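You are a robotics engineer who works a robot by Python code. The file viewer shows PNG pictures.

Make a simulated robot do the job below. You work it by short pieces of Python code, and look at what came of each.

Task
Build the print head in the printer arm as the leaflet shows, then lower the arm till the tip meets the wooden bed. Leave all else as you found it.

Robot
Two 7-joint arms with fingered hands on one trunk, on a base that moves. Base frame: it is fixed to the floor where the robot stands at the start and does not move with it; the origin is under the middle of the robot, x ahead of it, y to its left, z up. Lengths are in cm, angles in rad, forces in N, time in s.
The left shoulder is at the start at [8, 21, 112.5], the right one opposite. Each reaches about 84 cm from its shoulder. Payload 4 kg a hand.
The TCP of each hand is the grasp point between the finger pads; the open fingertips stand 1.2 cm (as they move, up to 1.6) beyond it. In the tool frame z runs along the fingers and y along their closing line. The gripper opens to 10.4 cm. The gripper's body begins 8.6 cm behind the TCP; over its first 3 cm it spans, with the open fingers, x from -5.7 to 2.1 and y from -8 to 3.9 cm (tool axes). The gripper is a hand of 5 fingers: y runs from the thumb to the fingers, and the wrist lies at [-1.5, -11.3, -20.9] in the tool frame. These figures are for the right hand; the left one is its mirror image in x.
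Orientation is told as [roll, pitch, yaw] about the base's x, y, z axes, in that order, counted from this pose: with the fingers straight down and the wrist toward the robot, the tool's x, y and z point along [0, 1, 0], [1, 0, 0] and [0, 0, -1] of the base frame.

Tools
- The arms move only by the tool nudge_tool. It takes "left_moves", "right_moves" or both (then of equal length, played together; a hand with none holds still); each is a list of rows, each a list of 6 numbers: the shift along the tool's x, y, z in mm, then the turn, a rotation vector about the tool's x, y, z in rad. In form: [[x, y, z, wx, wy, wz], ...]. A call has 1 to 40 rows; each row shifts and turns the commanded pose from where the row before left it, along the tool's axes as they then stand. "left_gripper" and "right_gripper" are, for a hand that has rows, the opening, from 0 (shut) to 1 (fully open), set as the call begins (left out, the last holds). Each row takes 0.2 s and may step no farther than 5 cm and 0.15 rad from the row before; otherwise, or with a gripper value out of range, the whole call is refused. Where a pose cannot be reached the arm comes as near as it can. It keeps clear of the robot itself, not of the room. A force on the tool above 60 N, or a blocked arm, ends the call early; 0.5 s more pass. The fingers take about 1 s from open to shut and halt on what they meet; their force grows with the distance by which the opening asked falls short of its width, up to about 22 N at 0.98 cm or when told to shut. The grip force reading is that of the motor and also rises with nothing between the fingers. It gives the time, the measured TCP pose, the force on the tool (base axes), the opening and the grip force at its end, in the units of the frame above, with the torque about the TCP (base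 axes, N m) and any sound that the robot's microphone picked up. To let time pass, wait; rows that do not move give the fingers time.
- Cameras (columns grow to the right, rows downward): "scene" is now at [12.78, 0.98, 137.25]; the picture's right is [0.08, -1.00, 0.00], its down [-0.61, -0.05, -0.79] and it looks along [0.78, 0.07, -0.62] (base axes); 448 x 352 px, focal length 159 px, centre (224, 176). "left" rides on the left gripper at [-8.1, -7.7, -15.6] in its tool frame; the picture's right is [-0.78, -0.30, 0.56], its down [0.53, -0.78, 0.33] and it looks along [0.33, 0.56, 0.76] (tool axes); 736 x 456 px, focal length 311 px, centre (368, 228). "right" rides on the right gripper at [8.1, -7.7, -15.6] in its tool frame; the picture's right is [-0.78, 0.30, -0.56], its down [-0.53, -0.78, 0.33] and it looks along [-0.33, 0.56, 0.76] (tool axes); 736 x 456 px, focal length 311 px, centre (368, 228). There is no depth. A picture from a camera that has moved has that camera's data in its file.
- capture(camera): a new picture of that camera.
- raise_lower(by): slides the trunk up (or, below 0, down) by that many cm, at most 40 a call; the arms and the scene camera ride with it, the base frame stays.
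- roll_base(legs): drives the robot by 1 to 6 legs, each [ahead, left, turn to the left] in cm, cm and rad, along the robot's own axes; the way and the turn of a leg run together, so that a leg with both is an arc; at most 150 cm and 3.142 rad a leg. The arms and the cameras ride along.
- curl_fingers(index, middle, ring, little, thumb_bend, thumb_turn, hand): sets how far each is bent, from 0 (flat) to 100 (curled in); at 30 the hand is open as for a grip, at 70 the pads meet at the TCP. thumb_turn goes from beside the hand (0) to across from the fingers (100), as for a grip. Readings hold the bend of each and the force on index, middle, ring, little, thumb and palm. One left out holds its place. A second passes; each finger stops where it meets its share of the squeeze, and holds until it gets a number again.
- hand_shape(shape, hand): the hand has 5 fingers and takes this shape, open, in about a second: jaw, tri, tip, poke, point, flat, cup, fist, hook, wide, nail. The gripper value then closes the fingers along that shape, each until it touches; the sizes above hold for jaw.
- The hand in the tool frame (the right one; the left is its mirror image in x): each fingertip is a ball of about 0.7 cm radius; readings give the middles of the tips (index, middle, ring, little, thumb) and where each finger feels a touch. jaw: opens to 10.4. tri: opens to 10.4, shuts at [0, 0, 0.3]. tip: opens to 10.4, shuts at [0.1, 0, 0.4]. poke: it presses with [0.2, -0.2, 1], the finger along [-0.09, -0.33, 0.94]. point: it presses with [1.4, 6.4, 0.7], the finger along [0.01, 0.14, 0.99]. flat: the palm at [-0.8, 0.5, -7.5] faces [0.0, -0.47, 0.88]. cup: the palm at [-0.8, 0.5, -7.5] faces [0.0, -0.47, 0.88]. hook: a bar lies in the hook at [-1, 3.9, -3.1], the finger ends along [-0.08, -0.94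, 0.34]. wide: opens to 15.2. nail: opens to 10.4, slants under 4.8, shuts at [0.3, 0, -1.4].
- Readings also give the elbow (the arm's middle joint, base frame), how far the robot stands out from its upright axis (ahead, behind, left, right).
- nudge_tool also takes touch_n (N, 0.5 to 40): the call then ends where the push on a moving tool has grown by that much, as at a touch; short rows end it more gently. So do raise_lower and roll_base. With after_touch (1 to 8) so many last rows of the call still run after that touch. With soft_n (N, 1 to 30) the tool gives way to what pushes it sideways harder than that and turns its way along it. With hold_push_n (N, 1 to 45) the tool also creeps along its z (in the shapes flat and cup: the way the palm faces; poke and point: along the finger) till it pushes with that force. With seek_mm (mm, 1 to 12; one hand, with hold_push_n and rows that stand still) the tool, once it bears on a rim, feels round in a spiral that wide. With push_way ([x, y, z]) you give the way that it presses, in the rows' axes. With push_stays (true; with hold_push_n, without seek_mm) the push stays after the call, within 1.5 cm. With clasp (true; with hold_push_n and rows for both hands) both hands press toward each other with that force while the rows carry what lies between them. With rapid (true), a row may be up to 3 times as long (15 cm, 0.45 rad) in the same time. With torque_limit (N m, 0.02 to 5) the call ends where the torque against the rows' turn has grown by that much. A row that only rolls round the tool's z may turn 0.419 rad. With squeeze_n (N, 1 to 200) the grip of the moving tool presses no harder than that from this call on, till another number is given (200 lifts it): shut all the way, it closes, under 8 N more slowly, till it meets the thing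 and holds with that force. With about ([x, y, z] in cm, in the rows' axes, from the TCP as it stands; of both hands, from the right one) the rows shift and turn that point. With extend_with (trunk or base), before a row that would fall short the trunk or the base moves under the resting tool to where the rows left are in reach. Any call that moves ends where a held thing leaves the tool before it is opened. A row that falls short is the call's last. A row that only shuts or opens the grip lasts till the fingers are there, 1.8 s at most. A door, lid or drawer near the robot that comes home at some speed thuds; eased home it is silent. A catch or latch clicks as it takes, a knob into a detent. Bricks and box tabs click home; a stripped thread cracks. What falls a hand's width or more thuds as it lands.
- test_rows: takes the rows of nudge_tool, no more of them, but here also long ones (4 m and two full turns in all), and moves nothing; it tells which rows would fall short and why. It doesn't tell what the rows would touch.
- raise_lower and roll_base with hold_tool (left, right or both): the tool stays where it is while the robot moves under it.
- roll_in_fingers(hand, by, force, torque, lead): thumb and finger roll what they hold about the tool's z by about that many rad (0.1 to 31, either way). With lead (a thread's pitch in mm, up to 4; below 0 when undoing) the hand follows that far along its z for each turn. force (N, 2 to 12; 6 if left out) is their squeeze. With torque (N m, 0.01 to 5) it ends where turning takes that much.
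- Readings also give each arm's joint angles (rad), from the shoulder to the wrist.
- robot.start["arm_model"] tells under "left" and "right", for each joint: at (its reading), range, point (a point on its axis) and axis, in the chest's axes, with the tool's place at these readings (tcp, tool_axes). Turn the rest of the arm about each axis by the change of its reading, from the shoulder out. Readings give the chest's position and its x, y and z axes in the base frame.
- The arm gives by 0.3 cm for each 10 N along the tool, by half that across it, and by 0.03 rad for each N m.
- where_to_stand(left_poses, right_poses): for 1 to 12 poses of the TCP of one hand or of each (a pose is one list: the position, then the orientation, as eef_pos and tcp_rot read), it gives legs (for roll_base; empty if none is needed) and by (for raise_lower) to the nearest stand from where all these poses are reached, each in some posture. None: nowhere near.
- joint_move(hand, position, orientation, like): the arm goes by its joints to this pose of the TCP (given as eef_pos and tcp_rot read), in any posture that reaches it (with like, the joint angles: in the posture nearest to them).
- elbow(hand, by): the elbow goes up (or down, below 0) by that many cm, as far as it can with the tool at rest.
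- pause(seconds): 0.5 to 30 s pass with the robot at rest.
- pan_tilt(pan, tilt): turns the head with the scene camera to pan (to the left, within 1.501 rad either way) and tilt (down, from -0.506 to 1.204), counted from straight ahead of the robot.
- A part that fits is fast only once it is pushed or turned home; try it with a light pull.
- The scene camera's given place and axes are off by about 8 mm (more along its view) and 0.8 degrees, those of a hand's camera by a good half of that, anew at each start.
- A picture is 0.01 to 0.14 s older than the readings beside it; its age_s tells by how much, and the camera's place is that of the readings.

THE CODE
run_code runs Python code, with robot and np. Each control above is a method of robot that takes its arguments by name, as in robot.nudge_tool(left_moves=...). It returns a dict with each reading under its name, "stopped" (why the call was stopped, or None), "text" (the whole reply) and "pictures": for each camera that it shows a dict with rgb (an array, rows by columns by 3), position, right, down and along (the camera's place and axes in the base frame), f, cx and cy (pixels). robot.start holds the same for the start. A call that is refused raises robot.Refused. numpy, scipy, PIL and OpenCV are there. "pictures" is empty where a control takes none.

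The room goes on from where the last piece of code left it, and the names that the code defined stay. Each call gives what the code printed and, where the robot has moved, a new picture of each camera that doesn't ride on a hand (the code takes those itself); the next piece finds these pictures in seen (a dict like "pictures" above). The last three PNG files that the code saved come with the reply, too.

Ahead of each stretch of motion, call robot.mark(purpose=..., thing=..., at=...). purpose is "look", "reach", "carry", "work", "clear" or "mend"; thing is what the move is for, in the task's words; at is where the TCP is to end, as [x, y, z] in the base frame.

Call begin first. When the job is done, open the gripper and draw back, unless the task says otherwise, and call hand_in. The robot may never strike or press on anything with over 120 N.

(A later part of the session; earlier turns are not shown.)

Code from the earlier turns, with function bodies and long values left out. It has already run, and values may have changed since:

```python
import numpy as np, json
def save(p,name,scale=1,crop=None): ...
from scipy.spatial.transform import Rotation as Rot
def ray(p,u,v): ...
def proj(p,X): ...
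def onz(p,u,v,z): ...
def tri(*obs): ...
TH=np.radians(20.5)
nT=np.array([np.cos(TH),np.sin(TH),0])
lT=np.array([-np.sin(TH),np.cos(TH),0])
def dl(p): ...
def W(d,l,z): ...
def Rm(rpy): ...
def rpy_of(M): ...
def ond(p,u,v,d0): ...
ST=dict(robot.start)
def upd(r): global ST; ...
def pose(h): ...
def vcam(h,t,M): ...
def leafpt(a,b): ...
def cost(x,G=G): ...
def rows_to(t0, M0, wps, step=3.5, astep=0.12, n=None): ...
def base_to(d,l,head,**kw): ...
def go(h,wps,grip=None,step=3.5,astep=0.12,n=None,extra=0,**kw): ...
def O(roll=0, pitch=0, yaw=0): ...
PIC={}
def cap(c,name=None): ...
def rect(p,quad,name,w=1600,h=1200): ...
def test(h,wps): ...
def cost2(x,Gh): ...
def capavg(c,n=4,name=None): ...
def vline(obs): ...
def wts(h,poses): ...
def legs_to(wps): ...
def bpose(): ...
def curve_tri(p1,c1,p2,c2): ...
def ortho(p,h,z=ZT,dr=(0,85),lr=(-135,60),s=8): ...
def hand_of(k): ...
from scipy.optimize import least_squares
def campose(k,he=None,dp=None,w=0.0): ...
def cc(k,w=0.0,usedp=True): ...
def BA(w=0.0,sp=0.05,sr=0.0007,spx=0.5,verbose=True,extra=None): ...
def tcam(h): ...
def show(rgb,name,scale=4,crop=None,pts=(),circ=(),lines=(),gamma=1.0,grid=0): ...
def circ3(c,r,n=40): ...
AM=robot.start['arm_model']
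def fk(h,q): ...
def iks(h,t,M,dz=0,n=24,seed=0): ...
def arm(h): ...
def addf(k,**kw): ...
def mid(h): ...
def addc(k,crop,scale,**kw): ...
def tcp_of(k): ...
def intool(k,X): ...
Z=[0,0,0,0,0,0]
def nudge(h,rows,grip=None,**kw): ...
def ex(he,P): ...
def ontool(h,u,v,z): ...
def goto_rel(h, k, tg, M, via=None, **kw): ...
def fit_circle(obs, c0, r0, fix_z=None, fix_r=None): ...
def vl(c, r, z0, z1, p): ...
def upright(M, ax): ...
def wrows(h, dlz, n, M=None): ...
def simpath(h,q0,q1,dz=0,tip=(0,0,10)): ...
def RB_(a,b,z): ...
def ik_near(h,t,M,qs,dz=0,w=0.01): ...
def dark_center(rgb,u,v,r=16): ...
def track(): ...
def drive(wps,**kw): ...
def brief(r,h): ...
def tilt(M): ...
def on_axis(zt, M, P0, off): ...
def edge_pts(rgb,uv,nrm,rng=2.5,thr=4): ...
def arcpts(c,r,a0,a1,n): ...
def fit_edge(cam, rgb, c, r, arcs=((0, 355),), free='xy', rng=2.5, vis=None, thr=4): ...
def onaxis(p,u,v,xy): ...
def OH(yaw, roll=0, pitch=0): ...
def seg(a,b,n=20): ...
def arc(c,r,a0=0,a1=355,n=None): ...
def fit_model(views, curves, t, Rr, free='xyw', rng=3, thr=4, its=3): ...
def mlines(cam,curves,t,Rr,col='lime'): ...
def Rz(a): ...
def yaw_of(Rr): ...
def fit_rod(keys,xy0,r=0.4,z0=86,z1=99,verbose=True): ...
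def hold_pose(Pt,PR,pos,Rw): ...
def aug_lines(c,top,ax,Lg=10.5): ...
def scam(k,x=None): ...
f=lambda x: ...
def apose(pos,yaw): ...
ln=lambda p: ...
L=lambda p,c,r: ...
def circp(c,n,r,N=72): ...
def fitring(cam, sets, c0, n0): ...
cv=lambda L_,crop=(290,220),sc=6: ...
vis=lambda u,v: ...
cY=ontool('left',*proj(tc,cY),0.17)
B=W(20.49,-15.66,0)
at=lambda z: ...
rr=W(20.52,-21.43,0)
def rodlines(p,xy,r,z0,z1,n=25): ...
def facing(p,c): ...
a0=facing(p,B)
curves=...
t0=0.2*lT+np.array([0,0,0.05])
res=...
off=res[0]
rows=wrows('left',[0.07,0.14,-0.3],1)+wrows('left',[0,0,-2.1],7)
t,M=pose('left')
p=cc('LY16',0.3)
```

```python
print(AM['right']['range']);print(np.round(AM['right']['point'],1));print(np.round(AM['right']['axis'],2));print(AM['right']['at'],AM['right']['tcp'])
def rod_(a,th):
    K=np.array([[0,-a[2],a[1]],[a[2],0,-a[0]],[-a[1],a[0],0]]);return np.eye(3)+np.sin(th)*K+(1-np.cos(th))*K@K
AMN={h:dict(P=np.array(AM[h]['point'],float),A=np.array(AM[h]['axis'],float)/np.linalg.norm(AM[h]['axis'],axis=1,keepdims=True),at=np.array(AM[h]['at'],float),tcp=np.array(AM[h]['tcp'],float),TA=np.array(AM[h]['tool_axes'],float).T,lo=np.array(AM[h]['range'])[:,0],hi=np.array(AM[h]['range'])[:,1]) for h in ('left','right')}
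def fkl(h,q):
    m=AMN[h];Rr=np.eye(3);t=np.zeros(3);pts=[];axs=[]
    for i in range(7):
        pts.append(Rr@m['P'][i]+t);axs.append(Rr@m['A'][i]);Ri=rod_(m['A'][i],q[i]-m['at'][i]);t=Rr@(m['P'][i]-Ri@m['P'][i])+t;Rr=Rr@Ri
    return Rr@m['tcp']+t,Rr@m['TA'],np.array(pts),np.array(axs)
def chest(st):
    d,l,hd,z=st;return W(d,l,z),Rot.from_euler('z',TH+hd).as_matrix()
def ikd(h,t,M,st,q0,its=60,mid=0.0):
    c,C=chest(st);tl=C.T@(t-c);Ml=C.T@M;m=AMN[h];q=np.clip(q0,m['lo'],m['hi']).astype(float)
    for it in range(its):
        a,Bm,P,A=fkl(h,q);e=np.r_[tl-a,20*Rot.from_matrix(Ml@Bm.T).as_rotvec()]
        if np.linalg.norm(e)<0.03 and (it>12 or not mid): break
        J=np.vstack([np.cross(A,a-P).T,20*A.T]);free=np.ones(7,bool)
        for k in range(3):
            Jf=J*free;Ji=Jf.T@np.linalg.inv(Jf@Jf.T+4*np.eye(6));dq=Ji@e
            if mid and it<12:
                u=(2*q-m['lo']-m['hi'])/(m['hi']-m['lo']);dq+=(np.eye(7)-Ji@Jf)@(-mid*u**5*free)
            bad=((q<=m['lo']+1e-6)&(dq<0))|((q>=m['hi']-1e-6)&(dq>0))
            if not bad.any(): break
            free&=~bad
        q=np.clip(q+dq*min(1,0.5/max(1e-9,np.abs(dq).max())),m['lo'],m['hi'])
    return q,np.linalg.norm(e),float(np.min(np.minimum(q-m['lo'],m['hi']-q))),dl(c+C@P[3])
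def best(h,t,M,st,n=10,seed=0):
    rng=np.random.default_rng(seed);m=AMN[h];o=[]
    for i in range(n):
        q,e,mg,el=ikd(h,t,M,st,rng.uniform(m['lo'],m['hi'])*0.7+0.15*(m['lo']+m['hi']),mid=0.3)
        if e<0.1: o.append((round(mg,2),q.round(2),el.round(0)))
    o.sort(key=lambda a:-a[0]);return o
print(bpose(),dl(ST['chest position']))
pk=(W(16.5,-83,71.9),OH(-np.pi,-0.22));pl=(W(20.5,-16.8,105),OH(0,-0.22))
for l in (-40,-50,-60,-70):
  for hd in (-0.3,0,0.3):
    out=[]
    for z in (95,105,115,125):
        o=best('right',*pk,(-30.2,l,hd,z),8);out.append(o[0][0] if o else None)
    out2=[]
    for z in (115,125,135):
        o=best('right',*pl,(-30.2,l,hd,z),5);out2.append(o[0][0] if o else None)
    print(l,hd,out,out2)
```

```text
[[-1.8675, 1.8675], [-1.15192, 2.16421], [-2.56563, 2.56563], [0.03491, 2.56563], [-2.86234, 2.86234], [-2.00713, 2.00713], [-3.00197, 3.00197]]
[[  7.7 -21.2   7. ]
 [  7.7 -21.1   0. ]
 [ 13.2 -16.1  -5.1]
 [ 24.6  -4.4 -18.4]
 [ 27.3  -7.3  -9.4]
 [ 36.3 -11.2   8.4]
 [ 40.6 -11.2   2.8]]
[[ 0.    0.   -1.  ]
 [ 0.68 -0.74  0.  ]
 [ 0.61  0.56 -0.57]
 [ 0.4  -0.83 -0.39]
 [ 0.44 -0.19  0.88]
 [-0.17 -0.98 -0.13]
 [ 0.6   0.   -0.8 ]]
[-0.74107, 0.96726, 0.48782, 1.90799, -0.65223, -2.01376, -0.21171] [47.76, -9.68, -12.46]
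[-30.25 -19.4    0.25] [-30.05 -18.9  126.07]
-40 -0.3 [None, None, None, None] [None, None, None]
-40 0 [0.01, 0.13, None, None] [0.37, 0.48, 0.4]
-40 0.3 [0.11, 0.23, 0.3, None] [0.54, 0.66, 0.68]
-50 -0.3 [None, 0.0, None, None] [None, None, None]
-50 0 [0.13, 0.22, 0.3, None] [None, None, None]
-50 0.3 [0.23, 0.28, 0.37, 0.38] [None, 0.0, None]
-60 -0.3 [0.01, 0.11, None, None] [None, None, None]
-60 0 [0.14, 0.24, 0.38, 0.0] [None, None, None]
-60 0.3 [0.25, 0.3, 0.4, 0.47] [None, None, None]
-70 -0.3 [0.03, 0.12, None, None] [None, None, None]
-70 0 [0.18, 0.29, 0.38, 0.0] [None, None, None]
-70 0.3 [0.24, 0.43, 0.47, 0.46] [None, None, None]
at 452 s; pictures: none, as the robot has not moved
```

```python
def follow(h,q,st,wps,n=6,verbose=True):
    c,C=chest(st);a,Bm,_,_=fkl(h,q);t=c+C@a;M=C@Bm;worst=9
    for t1,M1 in wps:
        rv=Rot.from_matrix(M.T@M1).as_rotvec();es=0
        for s in np.linspace(0,1,n+1)[1:]:
            q,e,mg,el=ikd(h,t+(t1-t)*s,M@Rot.from_rotvec(rv*s).as_matrix(),st,q,mid=0.05);es=max(es,e);worst=min(worst,mg)
        t,M=t1,M1
        if verbose: print(dl(t).round(0),'err',round(es,2),'mg',round(mg,2),q.round(2),el.round(0))
    return q,worst
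st=(-30.05,-42,0.27,116)
q=np.array(ST['right_joint angles'])
q,w=follow('right',q,st,[(W(15,-78,86),OH(-1.5,-0.1)),(W(16,-82,82),OH(-2.4,-0.2)),(W(16.5,-83,76),OH(-3.14,-0.22)),(W(16.5,-83,71.9),OH(-3.14,-0.22)),(W(16.5,-82,82),OH(-3.14,-0.22)),(W(16,-70,92),OH(-2.2,-0.22)),(W(16,-55,102),OH(-1.1,-0.22)),(W(18,-38,106),OH(0,-0.22)),(W(20.5,-16.8,105),OH(0,-0.22)),(W(20.5,-16.8,94),OH(0,-0.22))])
for nm,h,t,M in [('bear','right',W(29.5,-84.2,71.2),OH(0)),('bear','right',W(29.5,-84.2,71.2),OH(-0.6)),('sp2','right',W(44.8,-67.9,73.5),OH(-0.3)),('motor','right',W(37,-93.8,76),OH(-1.57)),('motor','right',W(37,-93.8,76),OH(0)),('sp1','left',W(7.9,29,73.5),OH(0.3)),('white','left',W(21.7,28.9,71.3),OH(0.6))]:
    print(nm,[ (lambda o:o[0][0] if o else None)(best(h,t,M,st[:3]+(z,),6)) for z in (95,105,116,125)])
```

```text
[ 15. -78.  86.] err 0.0 mg 0.4 [-0.35  0.65  1.1   1.82 -1.16 -1.61  0.61] [ -4. -49.  92.]
[ 16. -82.  82.] err 0.0 mg 0.31 [ 0.03  1.09  1.35  1.17 -1.71 -1.7   1.41] [  8. -52. 102.]
[ 16. -83.  76.] err 0.0 mg 0.17 [ 0.43  1.2   1.61  0.68 -1.74 -1.83  2.2 ] [ 11. -63. 105.]
[ 16. -83.  72.] err 0.0 mg 0.23 [ 0.49  1.14  1.61  0.54 -1.7  -1.78  2.28] [ 10. -64. 104.]
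[ 16. -82.  82.] err 0.0 mg 0.11 [ 0.33  1.32  1.64  0.86 -1.85 -1.89  2.1 ] [ 12. -60. 109.]
[ 16. -70.  92.] err 0.0 mg 0.33 [-0.4   1.43  1.53  1.45 -2.11 -1.67  1.31] [  5. -40. 112.]
[ 16. -55. 102.] err 0.0 mg 0.51 [-1.07  1.5   1.26  1.74 -2.1  -1.49  0.56] [-12. -31. 113.]
[ 18. -38. 106.] err 0.0 mg 0.52 [-1.35  1.53  1.14  1.71 -1.72 -1.34 -0.18] [-20. -30. 114.]
[ 20. -17. 105.] err 0.0 mg 0.49 [-1.12  1.56  1.04  0.75 -1.71 -1.52  0.55] [-13. -31. 115.]
[ 20. -17.  94.] err 0.0 mg 0.62 [-1.14  1.33  1.05  0.82 -1.6  -1.38  0.64] [-14. -31. 108.]
bear [0.62, 0.56, 0.87, 0.71]
bear [0.8, 1.01, 1.08, 0.86]
sp2 [0.65, 0.83, 0.65, 0.17]
motor [0.48, 0.42, 0.0, None]
motor [0.59, 0.6, 0.32, None]
sp1 [0.59, 0.67, 0.45, None]
white [0.23, None, None, None]
at 452 s; pictures: none, as the robot has not moved
```

```python
t,M=pose('left')
wps=[(W(21,-3,104.5),OH(-0.05)),(W(24,15,92),OH(0.1)),(W(26,22.3,76.5),OH(0.15))]
r=test('left',wps+[(W(26,22.3,72.3),OH(0.15))])
for z in (116,126): print(z,[(lambda o:o[0][0] if o else None)(best('left',W(26,22.3,72.3),OH(y),(-30.05,-18.9,0.246,z),6)) for y in (-0.4,0,0.4,0.8)])
```

```text
every row is in reach
left fingertips at the last pose, as now bent (base frame): [[65.7, 47.5, 71.8], [64.8, 49.1, 71.8], [60.1, 48.3, 77.7], [59.5, 49.2, 78.4], [58.4, 44.5, 71.9]]
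116 [0.64, 0.86, 0.95, 0.91]
126 [None, 0.44, 0.56, 0.51]
at 452 s; pictures: scene
```

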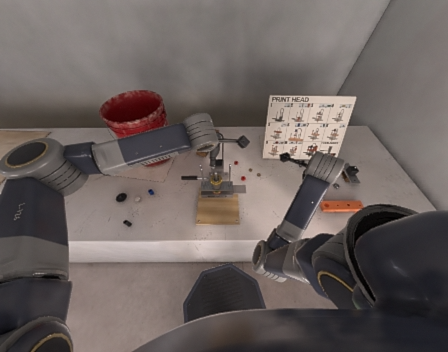

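```python
robot.mark(purpose='reach',thing='blue coupler',at=[float(x) for x in W(26,22.3,72.4)])
r=go('left',wps,step=3.8,grip=0.42,extra=1)
capavg('left',4,'LC0');p=cc('LC0',0.3)
c0=W(25.91,22.31,72.97)
show(p['rgb'],'a.png',2);u,v=proj(p,c0)
show(p['rgb'],'b.png',12,crop=(u-35,v-30,u+55,v+45),gamma=0.7,lines=[L(p,c0,1.1),L(p,c0-[0,0,2.85],1.1)])
```

```text
left stop:  | dlz [26.   21.75 76.51] rot [-0.002, -0.005, 0.145] F [0.5, -0.7, -0.1] M [0.02, 0.0, -0.02] open 4.34 grip 0.1 t 456.2
at 456 s; pictures: scene, a.png, b.png
```

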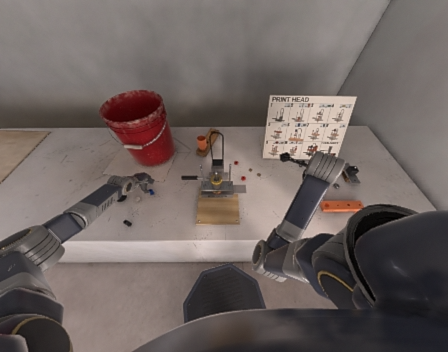

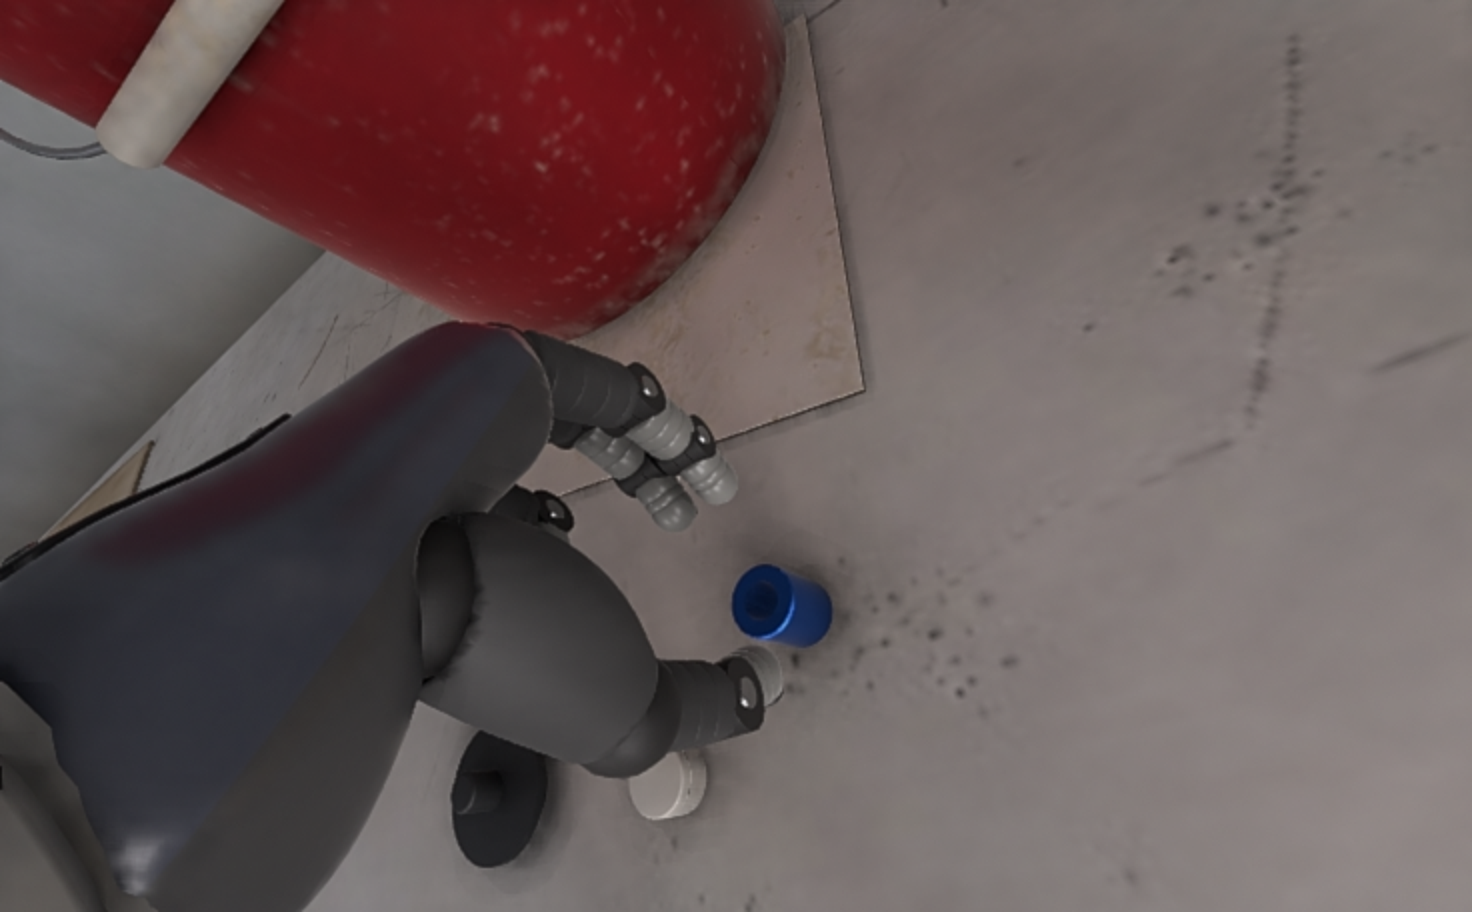

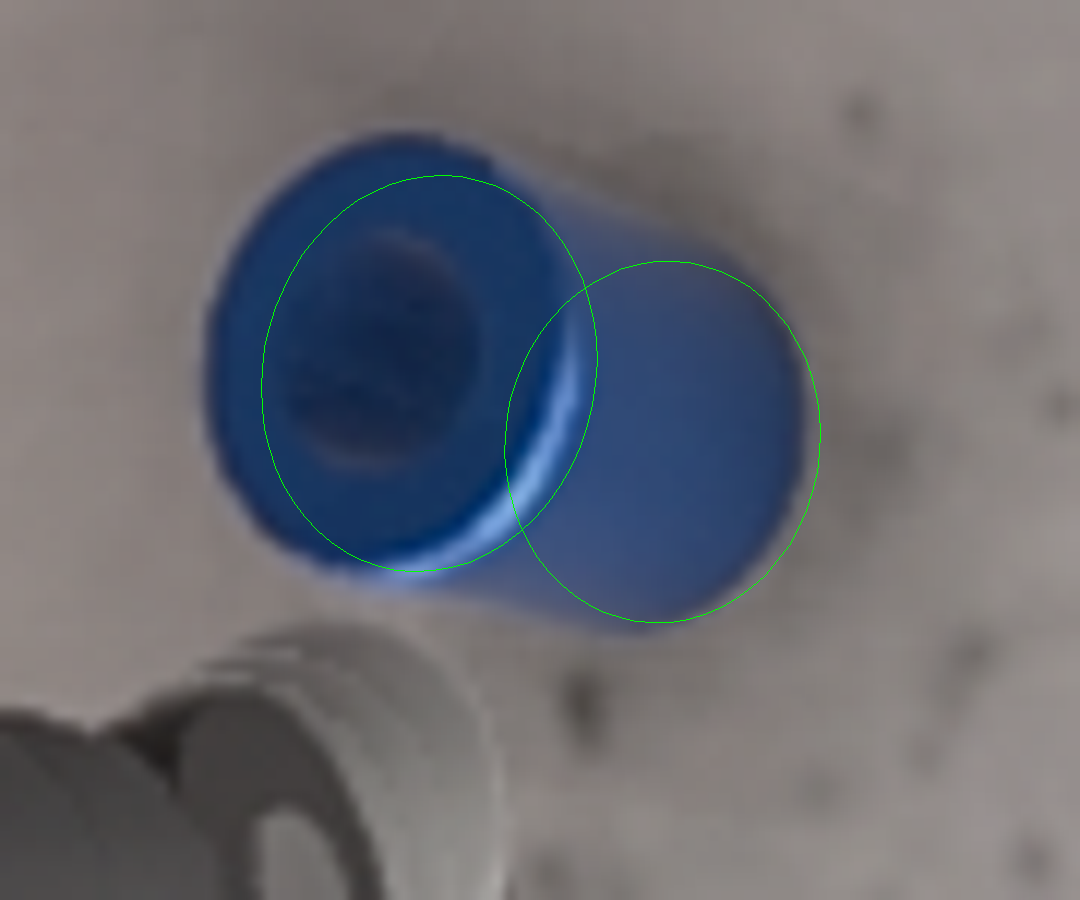

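```python
def fit_cyl(p,c,r,zt,zb,rng=4,vis=None,free=(0,1,2,3)):
    # upright cylinder: top circle, near half of the foot circle and both sides; x = (x,y,r,ztop)
    x=np.array([c[0],c[1],r,zt],float);free=list(free)
    def model(x):
        cc_=np.array([x[0],x[1],0]);a0=facing(p,cc_)
        cs=[arc(cc_+[0,0,x[3]],x[2],a0+95,a0+265,24),arc(cc_+[0,0,zb],x[2],a0-80,a0+80,20)]+rodlines(p,cc_,x[2],zb+0.1,x[3]-0.1,10)
        return np.vstack([q[0] for q in cs]),np.vstack([q[1] for q in cs])
    for it in range(4):
        X,T=model(x);uv=proj(p,X);d=proj(p,X+0.01*T)-uv;d/=np.linalg.norm(d,axis=1,keepdims=True);N=np.c_[d[:,1],-d[:,0]]
        E,w=edge_pts(p['rgb'],uv,N,rng if it==0 else (2.5 if it==1 else 1.5),4);ok=w>0
        if vis is not None: ok&=np.array([bool(vis(*q)) for q in uv])
        def f(y):
            z=x.copy();z[free]=y;return ((proj(p,model(z)[0])-E)*N).sum(1)[ok]
        s=least_squares(f,x[free],loss='cauchy',f_scale=0.3);x[free]=s.x
    return np.array([x[0],x[1],x[3]]),x[2],round(float(np.median(np.abs(s.fun))),2),int(ok.sum())
cb,rb,e,n=fit_cyl(p,W(26.0,22.45,0),1.2,73.1,70.12);print(dl(cb),rb,e,n)
hb=fit_edge(p,p['rgb'],cb,0.6,free='r');print(hb[1:4])
show(p['rgb'],'b.png',12,crop=(u-35,v-30,u+55,v+45),gamma=0.6,lines=[L(p,cb,rb),L(p,np.r_[cb[:2],70.12],rb),L(p,cb,hb[1])])
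uv=proj(p,W(21.71,28.86,71.3));print(uv)
show(p['rgb'],'c.png',8,crop=(215,355,365,445),gamma=0.7)
```

```text
[26.05 22.48 73.1 ] 1.2231660781301679 0.14 60
(np.float64(0.5979830539348775), 0.37155212773627755, 59)
[333.74 388.81]
at 456 s; pictures: b.png, c.png
```

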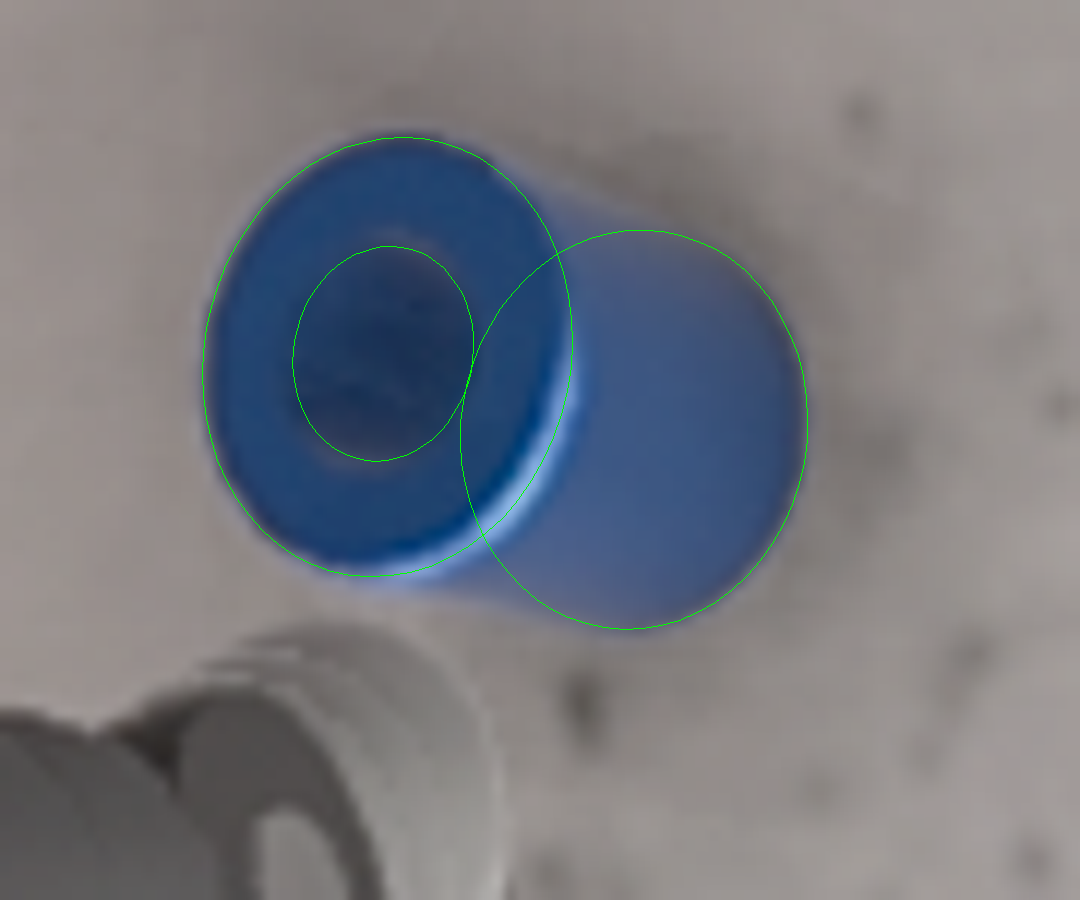

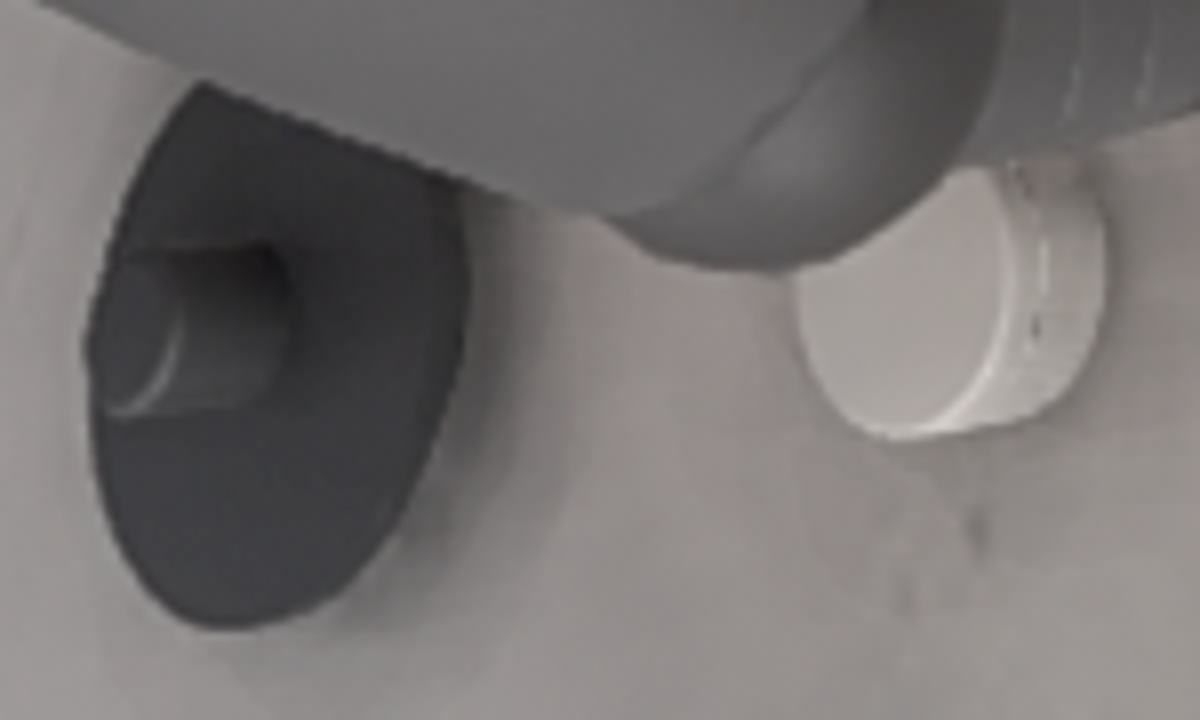

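```python
Mg=OH(0.15)
tg=np.r_[cb[:2],72.1]-Mg@np.array([0,-0.12,0.37])
robot.mark(purpose='reach',thing='blue coupler',at=[float(x) for x in tg])
r=goto_rel('left','LC0',tg,Mg,via=[(tg+[0,0,2.4],Mg)],step=1.2,touch_n=4)
r=nudge('left',[Z,Z],grip=0,squeeze_n=9)
capavg('left',3,'LC1')
robot.mark(purpose='carry',thing='blue coupler',at=[float(x) for x in W(14,22,104)])
r=nudge('left',wrows('left',[0,0,2.4],3))
capavg('left',4,'LC2')
print(ST['left_fingertips'], ST['left_finger forces'])
show(PIC['LC1']['rgb'],'a.png',8,crop=(310,240,430,340),gamma=0.7);show(PIC['LC2']['rgb'],'b.png',8,crop=(310,240,430,340),gamma=0.7)
```

```text
left stop:  | dlz [26.31 22.45 72.57] rot [-0.004, 0.005, 0.156] F [-0.1, -0.2, 0.3] M [-0.01, 0.01, -0.03] open 4.34 grip 0.0 t 458.4
left stop:  | dlz [26.33 22.42 72.56] rot [-0.004, 0.005, 0.156] F [0.2, -0.8, 0.8] M [-0.05, 0.01, -0.04] open 1.71 grip 7.0 t 460.1
   left_mean force : [-0.05, 0.16, 0.17]
   left_touch : [[-0.42, 1.2, 0.38], [0.64, 1.02, 0.39], None, None, [-0.05, -1.28, 0.28]]
left stop:  | dlz [26.16 22.58 74.84] rot [-0.004, 0.005, 0.156] F [0.0, 0.0, -0.7] M [0.0, -0.03, 0.02] open 1.66 grip 8.5 t 461.2
   left_touch : [[-0.55, 1.19, 0.42], [0.53, 1.02, 0.42], None, None, [0.0, -1.25, 0.3]]
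[[-0.89, 1.66, 0.42], [0.92, 1.47, 0.43], [2.53, -0.57, -6.45], [3.67, -0.56, -6.99], [0.05, -1.73, 0.33]] [4.2, 3.1, 0.0, 0.0, 7.5, 0.0]
at 461 s; pictures: scene, a.png, b.png
```

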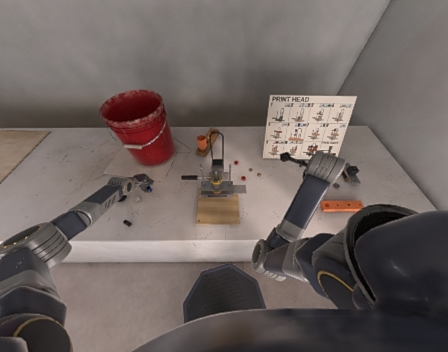

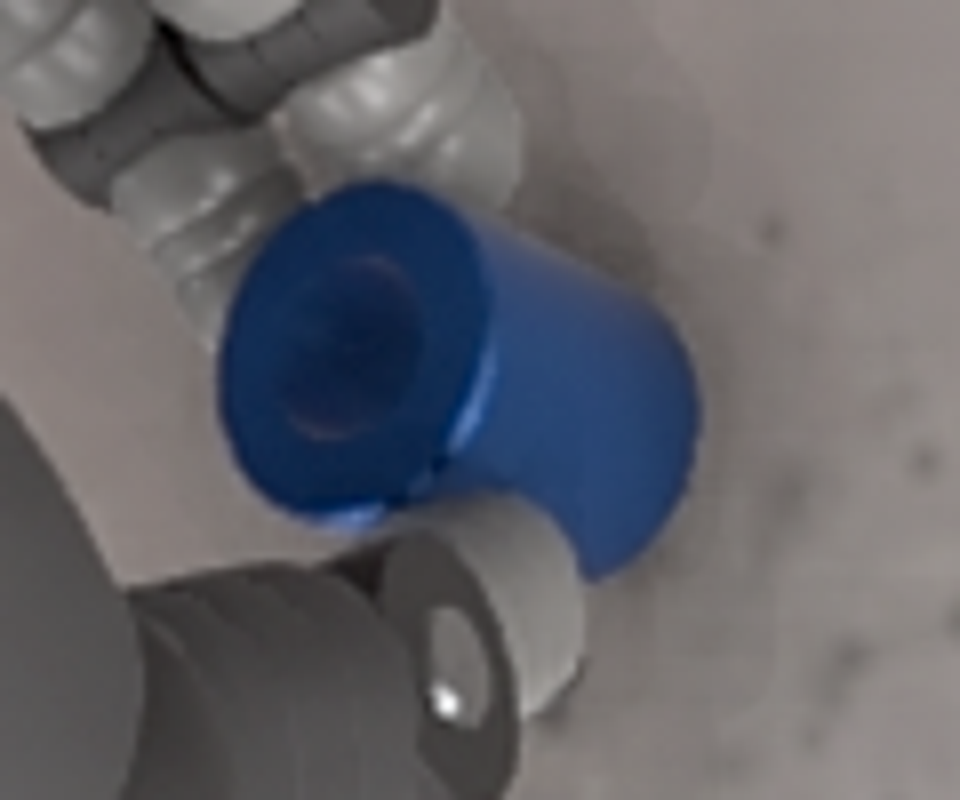

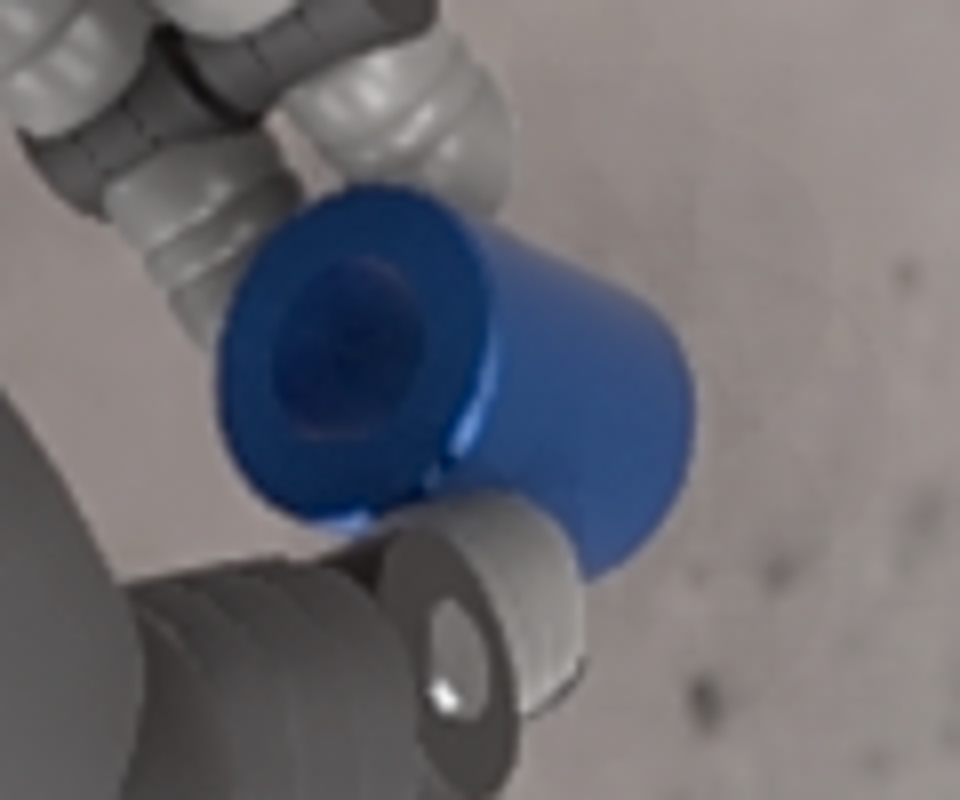

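```python
r=go('left',[(W(22,25,86),OH(0.15)),(W(8,33,102),OH(0.15))],step=4)
robot.mark(purpose='reach',thing='orange plate',at=[float(x) for x in W(16.5,-83,71.9)])
r=drive([(-30.3,-42.5,0.27)])
r=upd(robot.raise_lower(by=-9.5));print(r['stopped'],dl(ST['chest position']))
print(dl(pose('left')[0]),dl(pose('right')[0]),ST['left_opening'])
capavg('right',4,'RO0');show(PIC['RO0']['rgb'],'a.png',2)
wps=[(W(15,-78,86),OH(-1.5,-0.1)),(W(16,-82,82),OH(-2.4,-0.2)),(W(16.5,-83,77),OH(-3.14,-0.22))]
r=test('right',wps+[(W(16.5,-83,71.9),OH(-3.14,-0.22))])
```

```text
left stop:  | dlz [  7.91  32.7  102.31] rot [0.0, 0.0, 0.148] F [0.1, -0.1, 0.0] M [0.02, -0.01, -0.04] open 1.43 grip 8.8 t 463.8
   left_touch : [[-0.55, 1.12, 0.44], [0.52, 1.01, 0.42], None, None, [-0.03, -1.21, 0.36]]
base stop: None [-30.561, -42.082, 0.265] [55.0, 27.0, 56.5, 47.3] t 466.1 
None [-30.35 -41.78 116.46]
[ 6.44 10.46 92.98] [ 14.79 -72.25  88.55] 1.53
every row is in reach
right fingertips at the last pose, as now bent (base frame): [[86.7, -57.0, 71.1], [86.0, -55.4, 71.5], [89.9, -53.6, 77.6], [89.7, -52.6, 78.6], [93.1, -53.7, 71.4]]
at 468 s; pictures: scene, a.png
```

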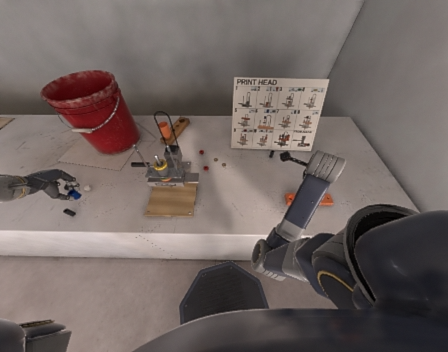

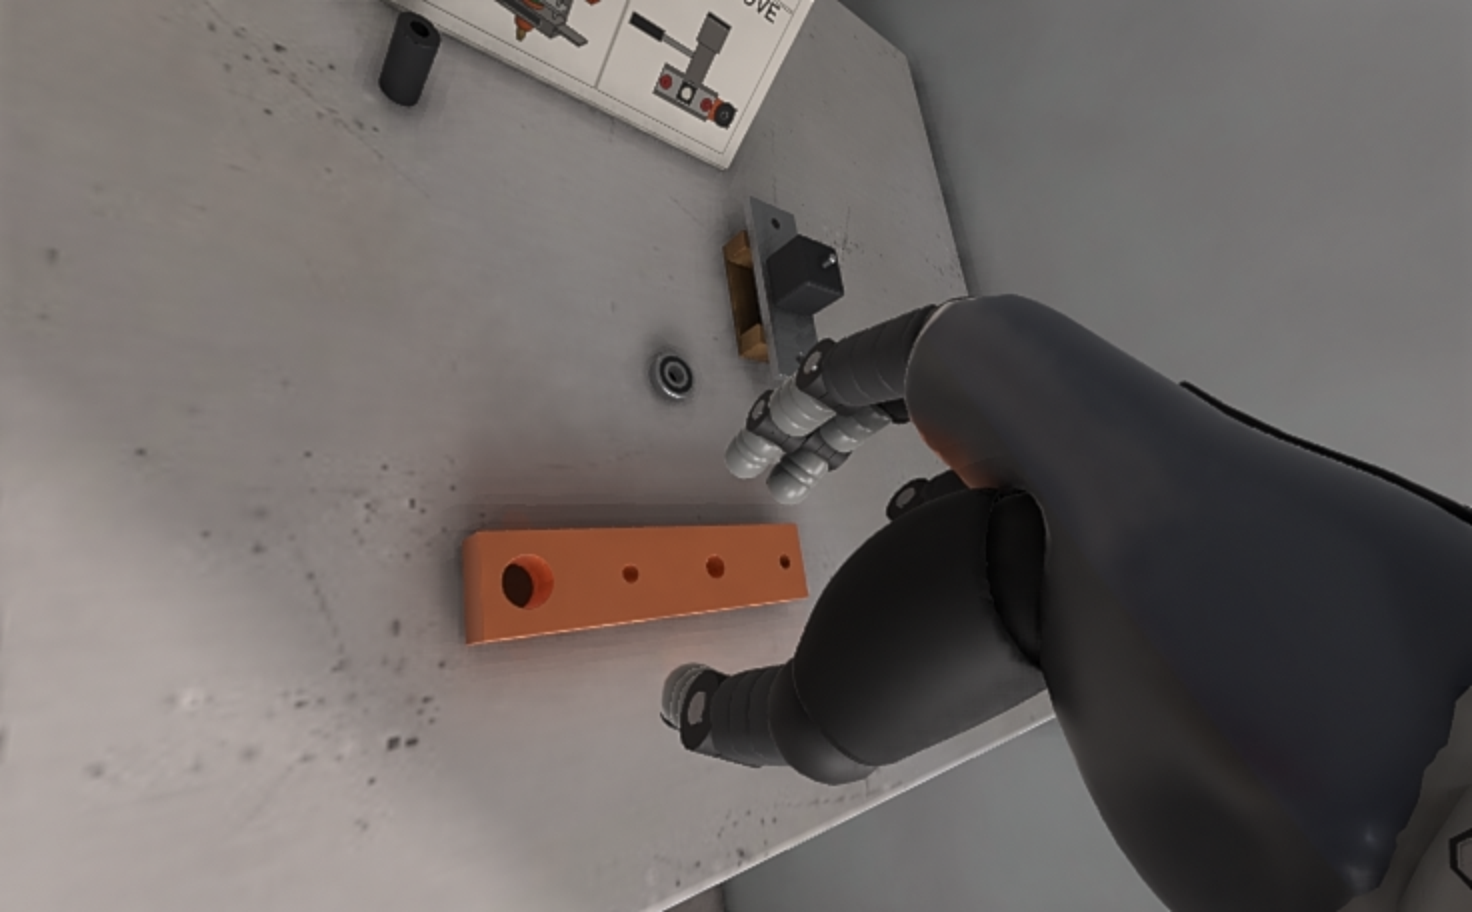

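```python
p=cc('RO0',0.3)
show(p['rgb'],'a.png',7,crop=(220,245,420,335),gamma=0.8)
show(p['rgb'],'b.png',8,crop=(310,85,435,215),gamma=0.6)
for n,(u,v) in dict(c1=(483,533),c2=(796,523),c3=(808,597),c4=(483,642),S=(527.5,581),M=(631,574),C=(715.5,567),E=(785,562)).items(): print(n,dl(onz(p,u/2,v/2,72.7)))
```

```text
c1 [ 18.94 -70.67  72.7 ]
c2 [ 19.07 -91.54  72.7 ]
c3 [ 14.1 -91.5  72.7]
c4 [ 14.06 -70.48  72.7 ]
S [ 16.57 -72.65  72.7 ]
M [ 16.52 -78.3   72.7 ]
C [ 16.53 -84.08  72.7 ]
E [ 16.5 -89.9  72.7]
at 468 s; pictures: a.png, b.png
```

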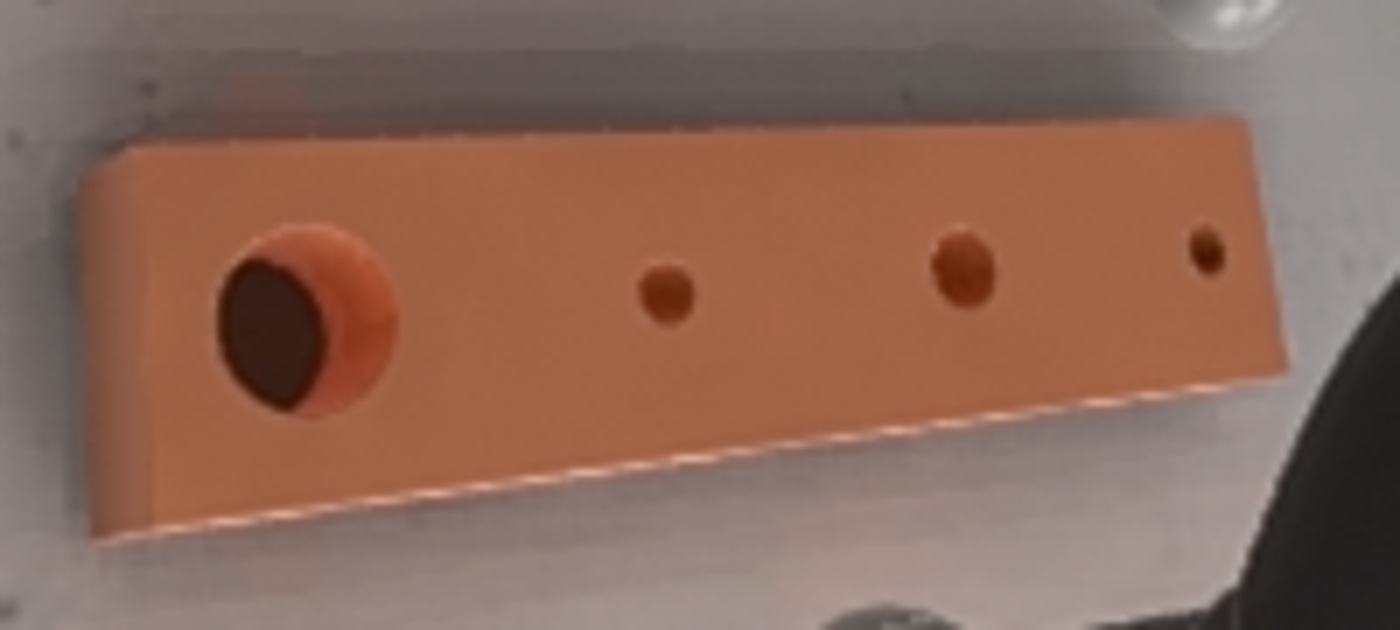

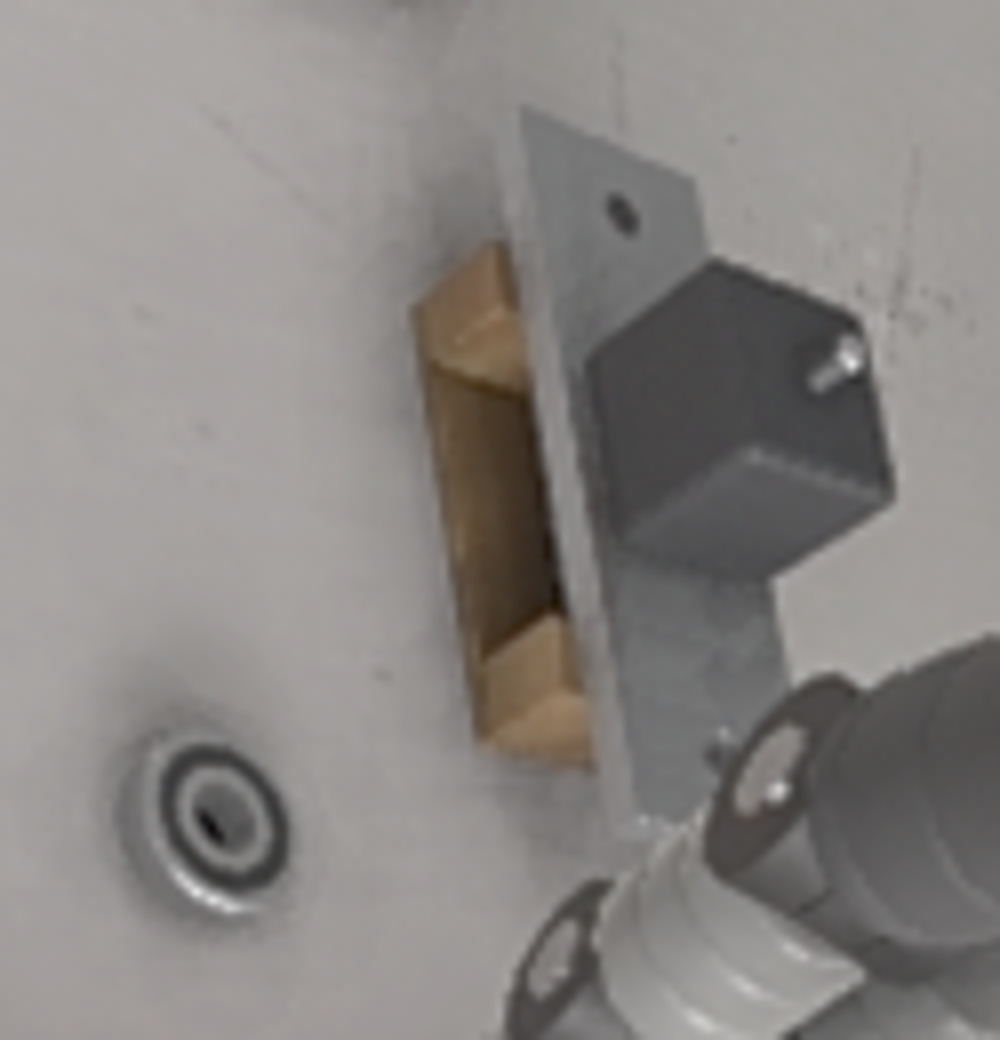

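```python
robot.mark(purpose='reach',thing='orange plate',at=[float(x) for x in W(16.5,-82.9,71.8)])
wps=[(W(15,-77,86),OH(-1.5,-0.1)),(W(16,-81.5,82),OH(-2.4,-0.2)),(W(16.4,-82.8,76.2),OH(-3.1415,-0.22))]
r=go('right',wps,step=3.5,astep=0.14,grip=0.72,extra=1)
print(ST['right_joint angles'],dl(ST['right_elbow']))
capavg('right',4,'RO1');show(PIC['RO1']['rgb'],'a.png',2)
```

```text
right stop:  | dlz [ 16.56 -82.75  76.08] rot [-0.222, -0.002, -3.141] F [0.2, 1.1, -0.2] M [-0.02, 0.05, -0.02] open 7.67 grip 0.1 t 472.7
[0.447, 1.101, 1.306, 0.66, -1.435, -1.936, 2.208] [  9.25 -62.82 102.46]
at 473 s; pictures: scene, a.png
```

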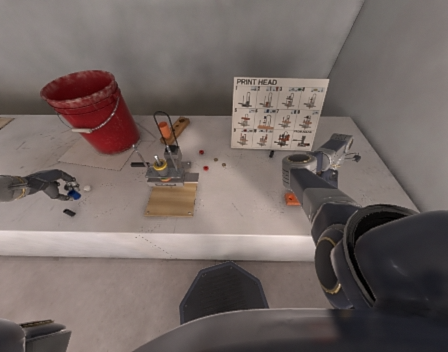

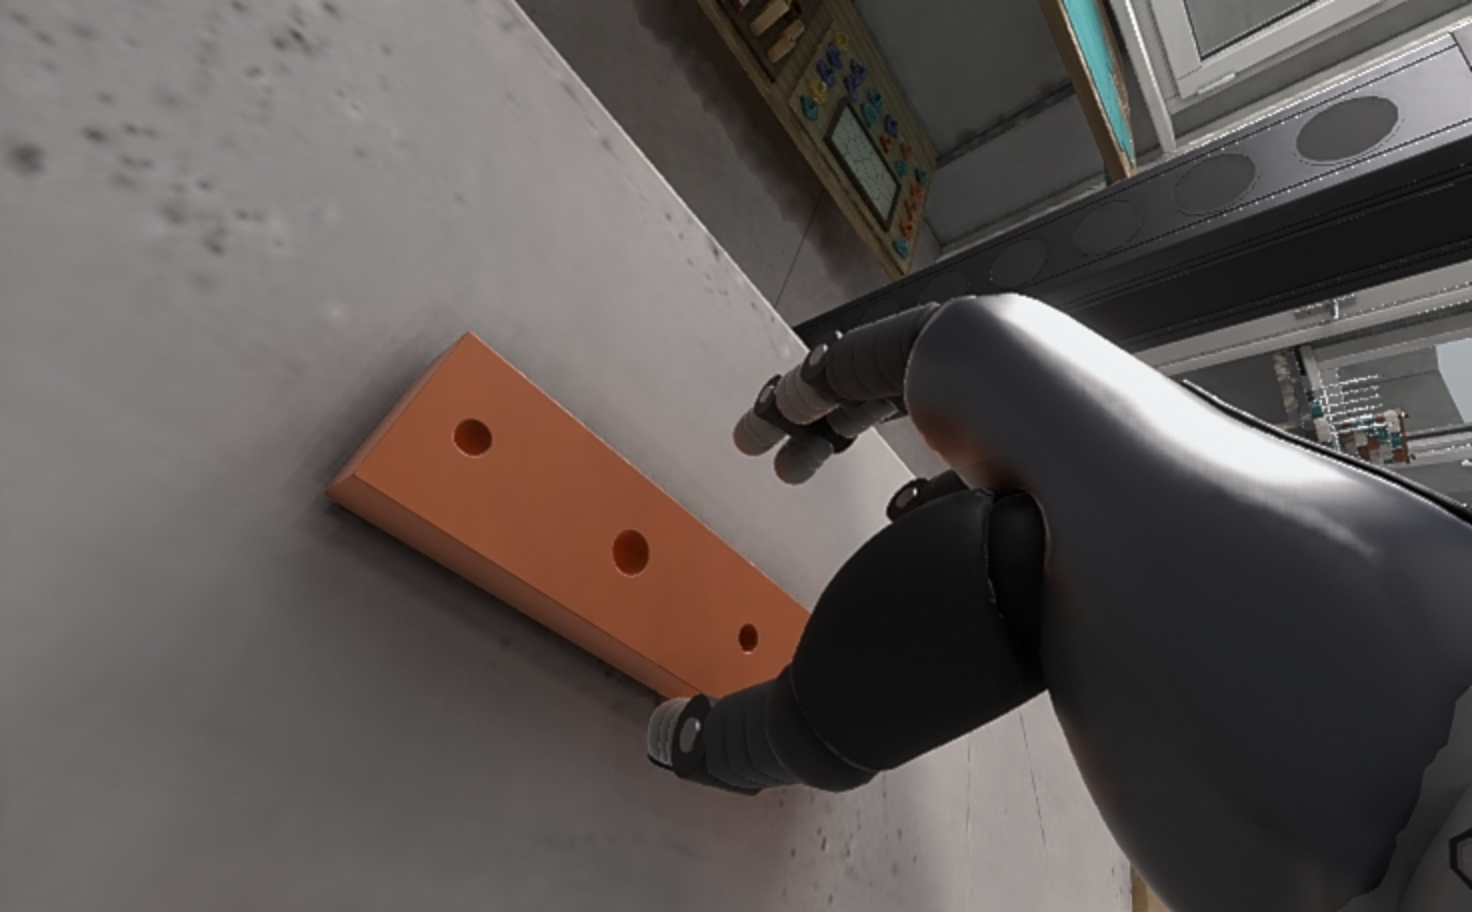

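```python
p0=cc('RO0',0.3);p1=cc('RO1',0.3)
for n,a,b in [('C',(715.5,567),(631,552)),('E',(785,562),(473,437)),('M',(631,574),(748,637)),('c3',(808,597),(470,332)),('c2',(796,523),(355,473))]:
    X=tri((p0,a[0]/2,a[1]/2),(p1,b[0]/2,b[1]/2));print(n,X if isinstance(X,tuple) else dl(X))
for z in (72.5,72.6,72.7,72.8):
    q=[onz(p1,u/2,v/2,z) for u,v in [(473,437),(631,552),(748,637),(470,332),(355,473)]];print(z,np.linalg.norm(q[0]-q[2]).round(3),[dl(a).round(2).tolist() for a in q])
print('foot',dl(onz(p1,326/2,492/2,70.12)))
for nm,(u,v),r_ in [('E',(473,437),.47),('C',(631,552),.62),('M',(748,637),.47)]:
    a=fit_edge(p1,p1['rgb'],onz(p1,u/2,v/2,72.7),r_,free='xyr');print(nm,dl(a[0]),a[1:4])
a=fit_edge(p0,p0['rgb'],onz(p0,527.5/2,581/2,72.7),1.3,free='xyr');print('S',dl(a[0]),a[1:4])
```

```text
C (array([ 90.09, -56.13,  72.65]), [0.01, 0.01])
E (array([ 92.12, -61.58,  72.65]), [0.01, 0.01])
M (array([ 88.04, -50.71,  72.66]), [0.02, 0.02])
c3 (array([ 90.42, -63.96,  72.63]), [0.01, 0.01])
c2 (array([ 95.04, -62.23,  72.7 ]), [0.05, 0.05])
72.5 11.726 [[16.46, -89.9, 72.5], [16.44, -84.04, 72.5], [16.41, -78.18, 72.5], [14.0, -91.57, 72.5], [18.92, -91.57, 72.5]]
72.6 11.653 [[16.51, -89.93, 72.6], [16.49, -84.1, 72.6], [16.46, -78.27, 72.6], [14.07, -91.58, 72.6], [18.95, -91.59, 72.6]]
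72.7 11.579 [[16.56, -89.95, 72.7], [16.53, -84.16, 72.7], [16.51, -78.37, 72.7], [14.13, -91.59, 72.7], [18.98, -91.6, 72.7]]
72.8 11.505 [[16.6, -89.97, 72.8], [16.58, -84.22, 72.8], [16.55, -78.46, 72.8], [14.19, -91.6, 72.8], [19.01, -91.61, 72.8]]
foot [ 18.95 -91.56  70.12]
E [ 16.55 -89.93  72.7 ] (np.float64(0.48764505212928033), 0.12313682418601807, 71)
C [ 16.53 -84.15  72.7 ] (np.float64(0.6804633507924842), 0.12143430926411436, 71)
M [ 16.52 -78.34  72.7 ] (np.float64(0.47409366713345424), 0.12356635122097172, 71)
S [ 16.5  -72.69  72.7 ] (np.float64(1.2427942015229498), 0.1497684770404037, 61)
at 473 s; pictures: none, as the robot has not moved
```

```python
OPm=[arc([0,0,0],0.68,n=30),arc([-5.805,0,0],0.48,n=30),arc([5.805,0,0],0.48,n=24),seg([-7.3,2.44,0],[7,2.44,0],40),seg([-7.3,-2.44,0],[6,-2.44,0],40),seg([-7.46,-2.3,0],[-7.46,2.3,0],20)]
Rp=np.c_[lT,-nT,[0,0,1.]]
tP,RP,e,n,sd=fit_model([(p1,p1['rgb'],lambda u,v: u<395 and v<335)],OPm,W(16.52,-84.13,72.66),Rp,free='xyw');print(dl(tP),RP[:,0]@nT,e,n,sd)
yawP=np.arctan2(-RP[:,0]@nT,RP[:,0]@lT);print(yawP)
Mg=OH(-np.pi+yawP,-0.22)
tg=tP+RP@[1.2,0,-1.2]-Mg@np.array([0,0,0.37]);print(dl(tg))
r=goto_rel('right','RO1',tg,Mg,via=[(tg+[0,0,2.4],Mg)],step=1.2,touch_n=4)
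r=nudge('right',[Z,Z],grip=0,squeeze_n=20)
capavg('right',3,'RO2')
robot.mark(purpose='carry',thing='orange plate',at=[float(x) for x in W(20.5,-16.8,93.8)])
r=nudge('right',wrows('right',[0,0,3],3))
capavg('right',4,'RO3')
print(ST['right_fingertips'], ST['right_finger forces'])
show(PIC['RO2']['rgb'],'a.png',2);show(PIC['RO3']['rgb'],'b.png',2)
```

```text
[ 16.54 -84.12  72.66] -0.004102892920024936 0.14 156 [0.004, 0.003, 0.001]
0.004102904431277623
[ 16.53 -83.01  71.82]
right stop:  | dlz [ 16.43 -82.9   71.75] rot [-0.222, -0.002, -3.141] F [0.6, 0.5, -0.3] M [-0.06, -0.04, 0.0] open 7.67 grip 0.1 t 474.8
right stop:  | dlz [ 16.46 -82.88  71.76] rot [-0.222, -0.002, -3.141] F [0.2, 0.0, 0.3] M [0.02, 0.05, -0.07] open 4.37 grip 20.0 t 476.9
   right_mean force : [0.07, 0.04, -0.04]
   right_touch : [[0.83, 2.53, 0.41], [-0.85, 2.53, 0.33], None, None, [0.07, -2.49, 0.26]]
right stop:  | dlz [ 16.35 -82.98  74.81] rot [-0.22, 0.0, -3.14] F [0.5, -0.8, -2.4] M [-0.03, -0.01, 0.01] open 4.04 grip 20.1 t 478.0
   right_touch : [[0.91, 2.38, 0.38], [-0.8, 2.42, 0.35], None, None, [-0.05, -2.62, 0.28]]
[[0.99, 2.76, 0.35], [-0.8, 2.85, 0.36], [-2.51, -0.55, -6.45], [-3.62, -0.56, -7.0], [-0.07, -3.12, 0.34]] [10.8, 9.4, 0.1, 0.0, 20.2, 0.1]
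at 478 s; pictures: scene, a.png, b.png
```

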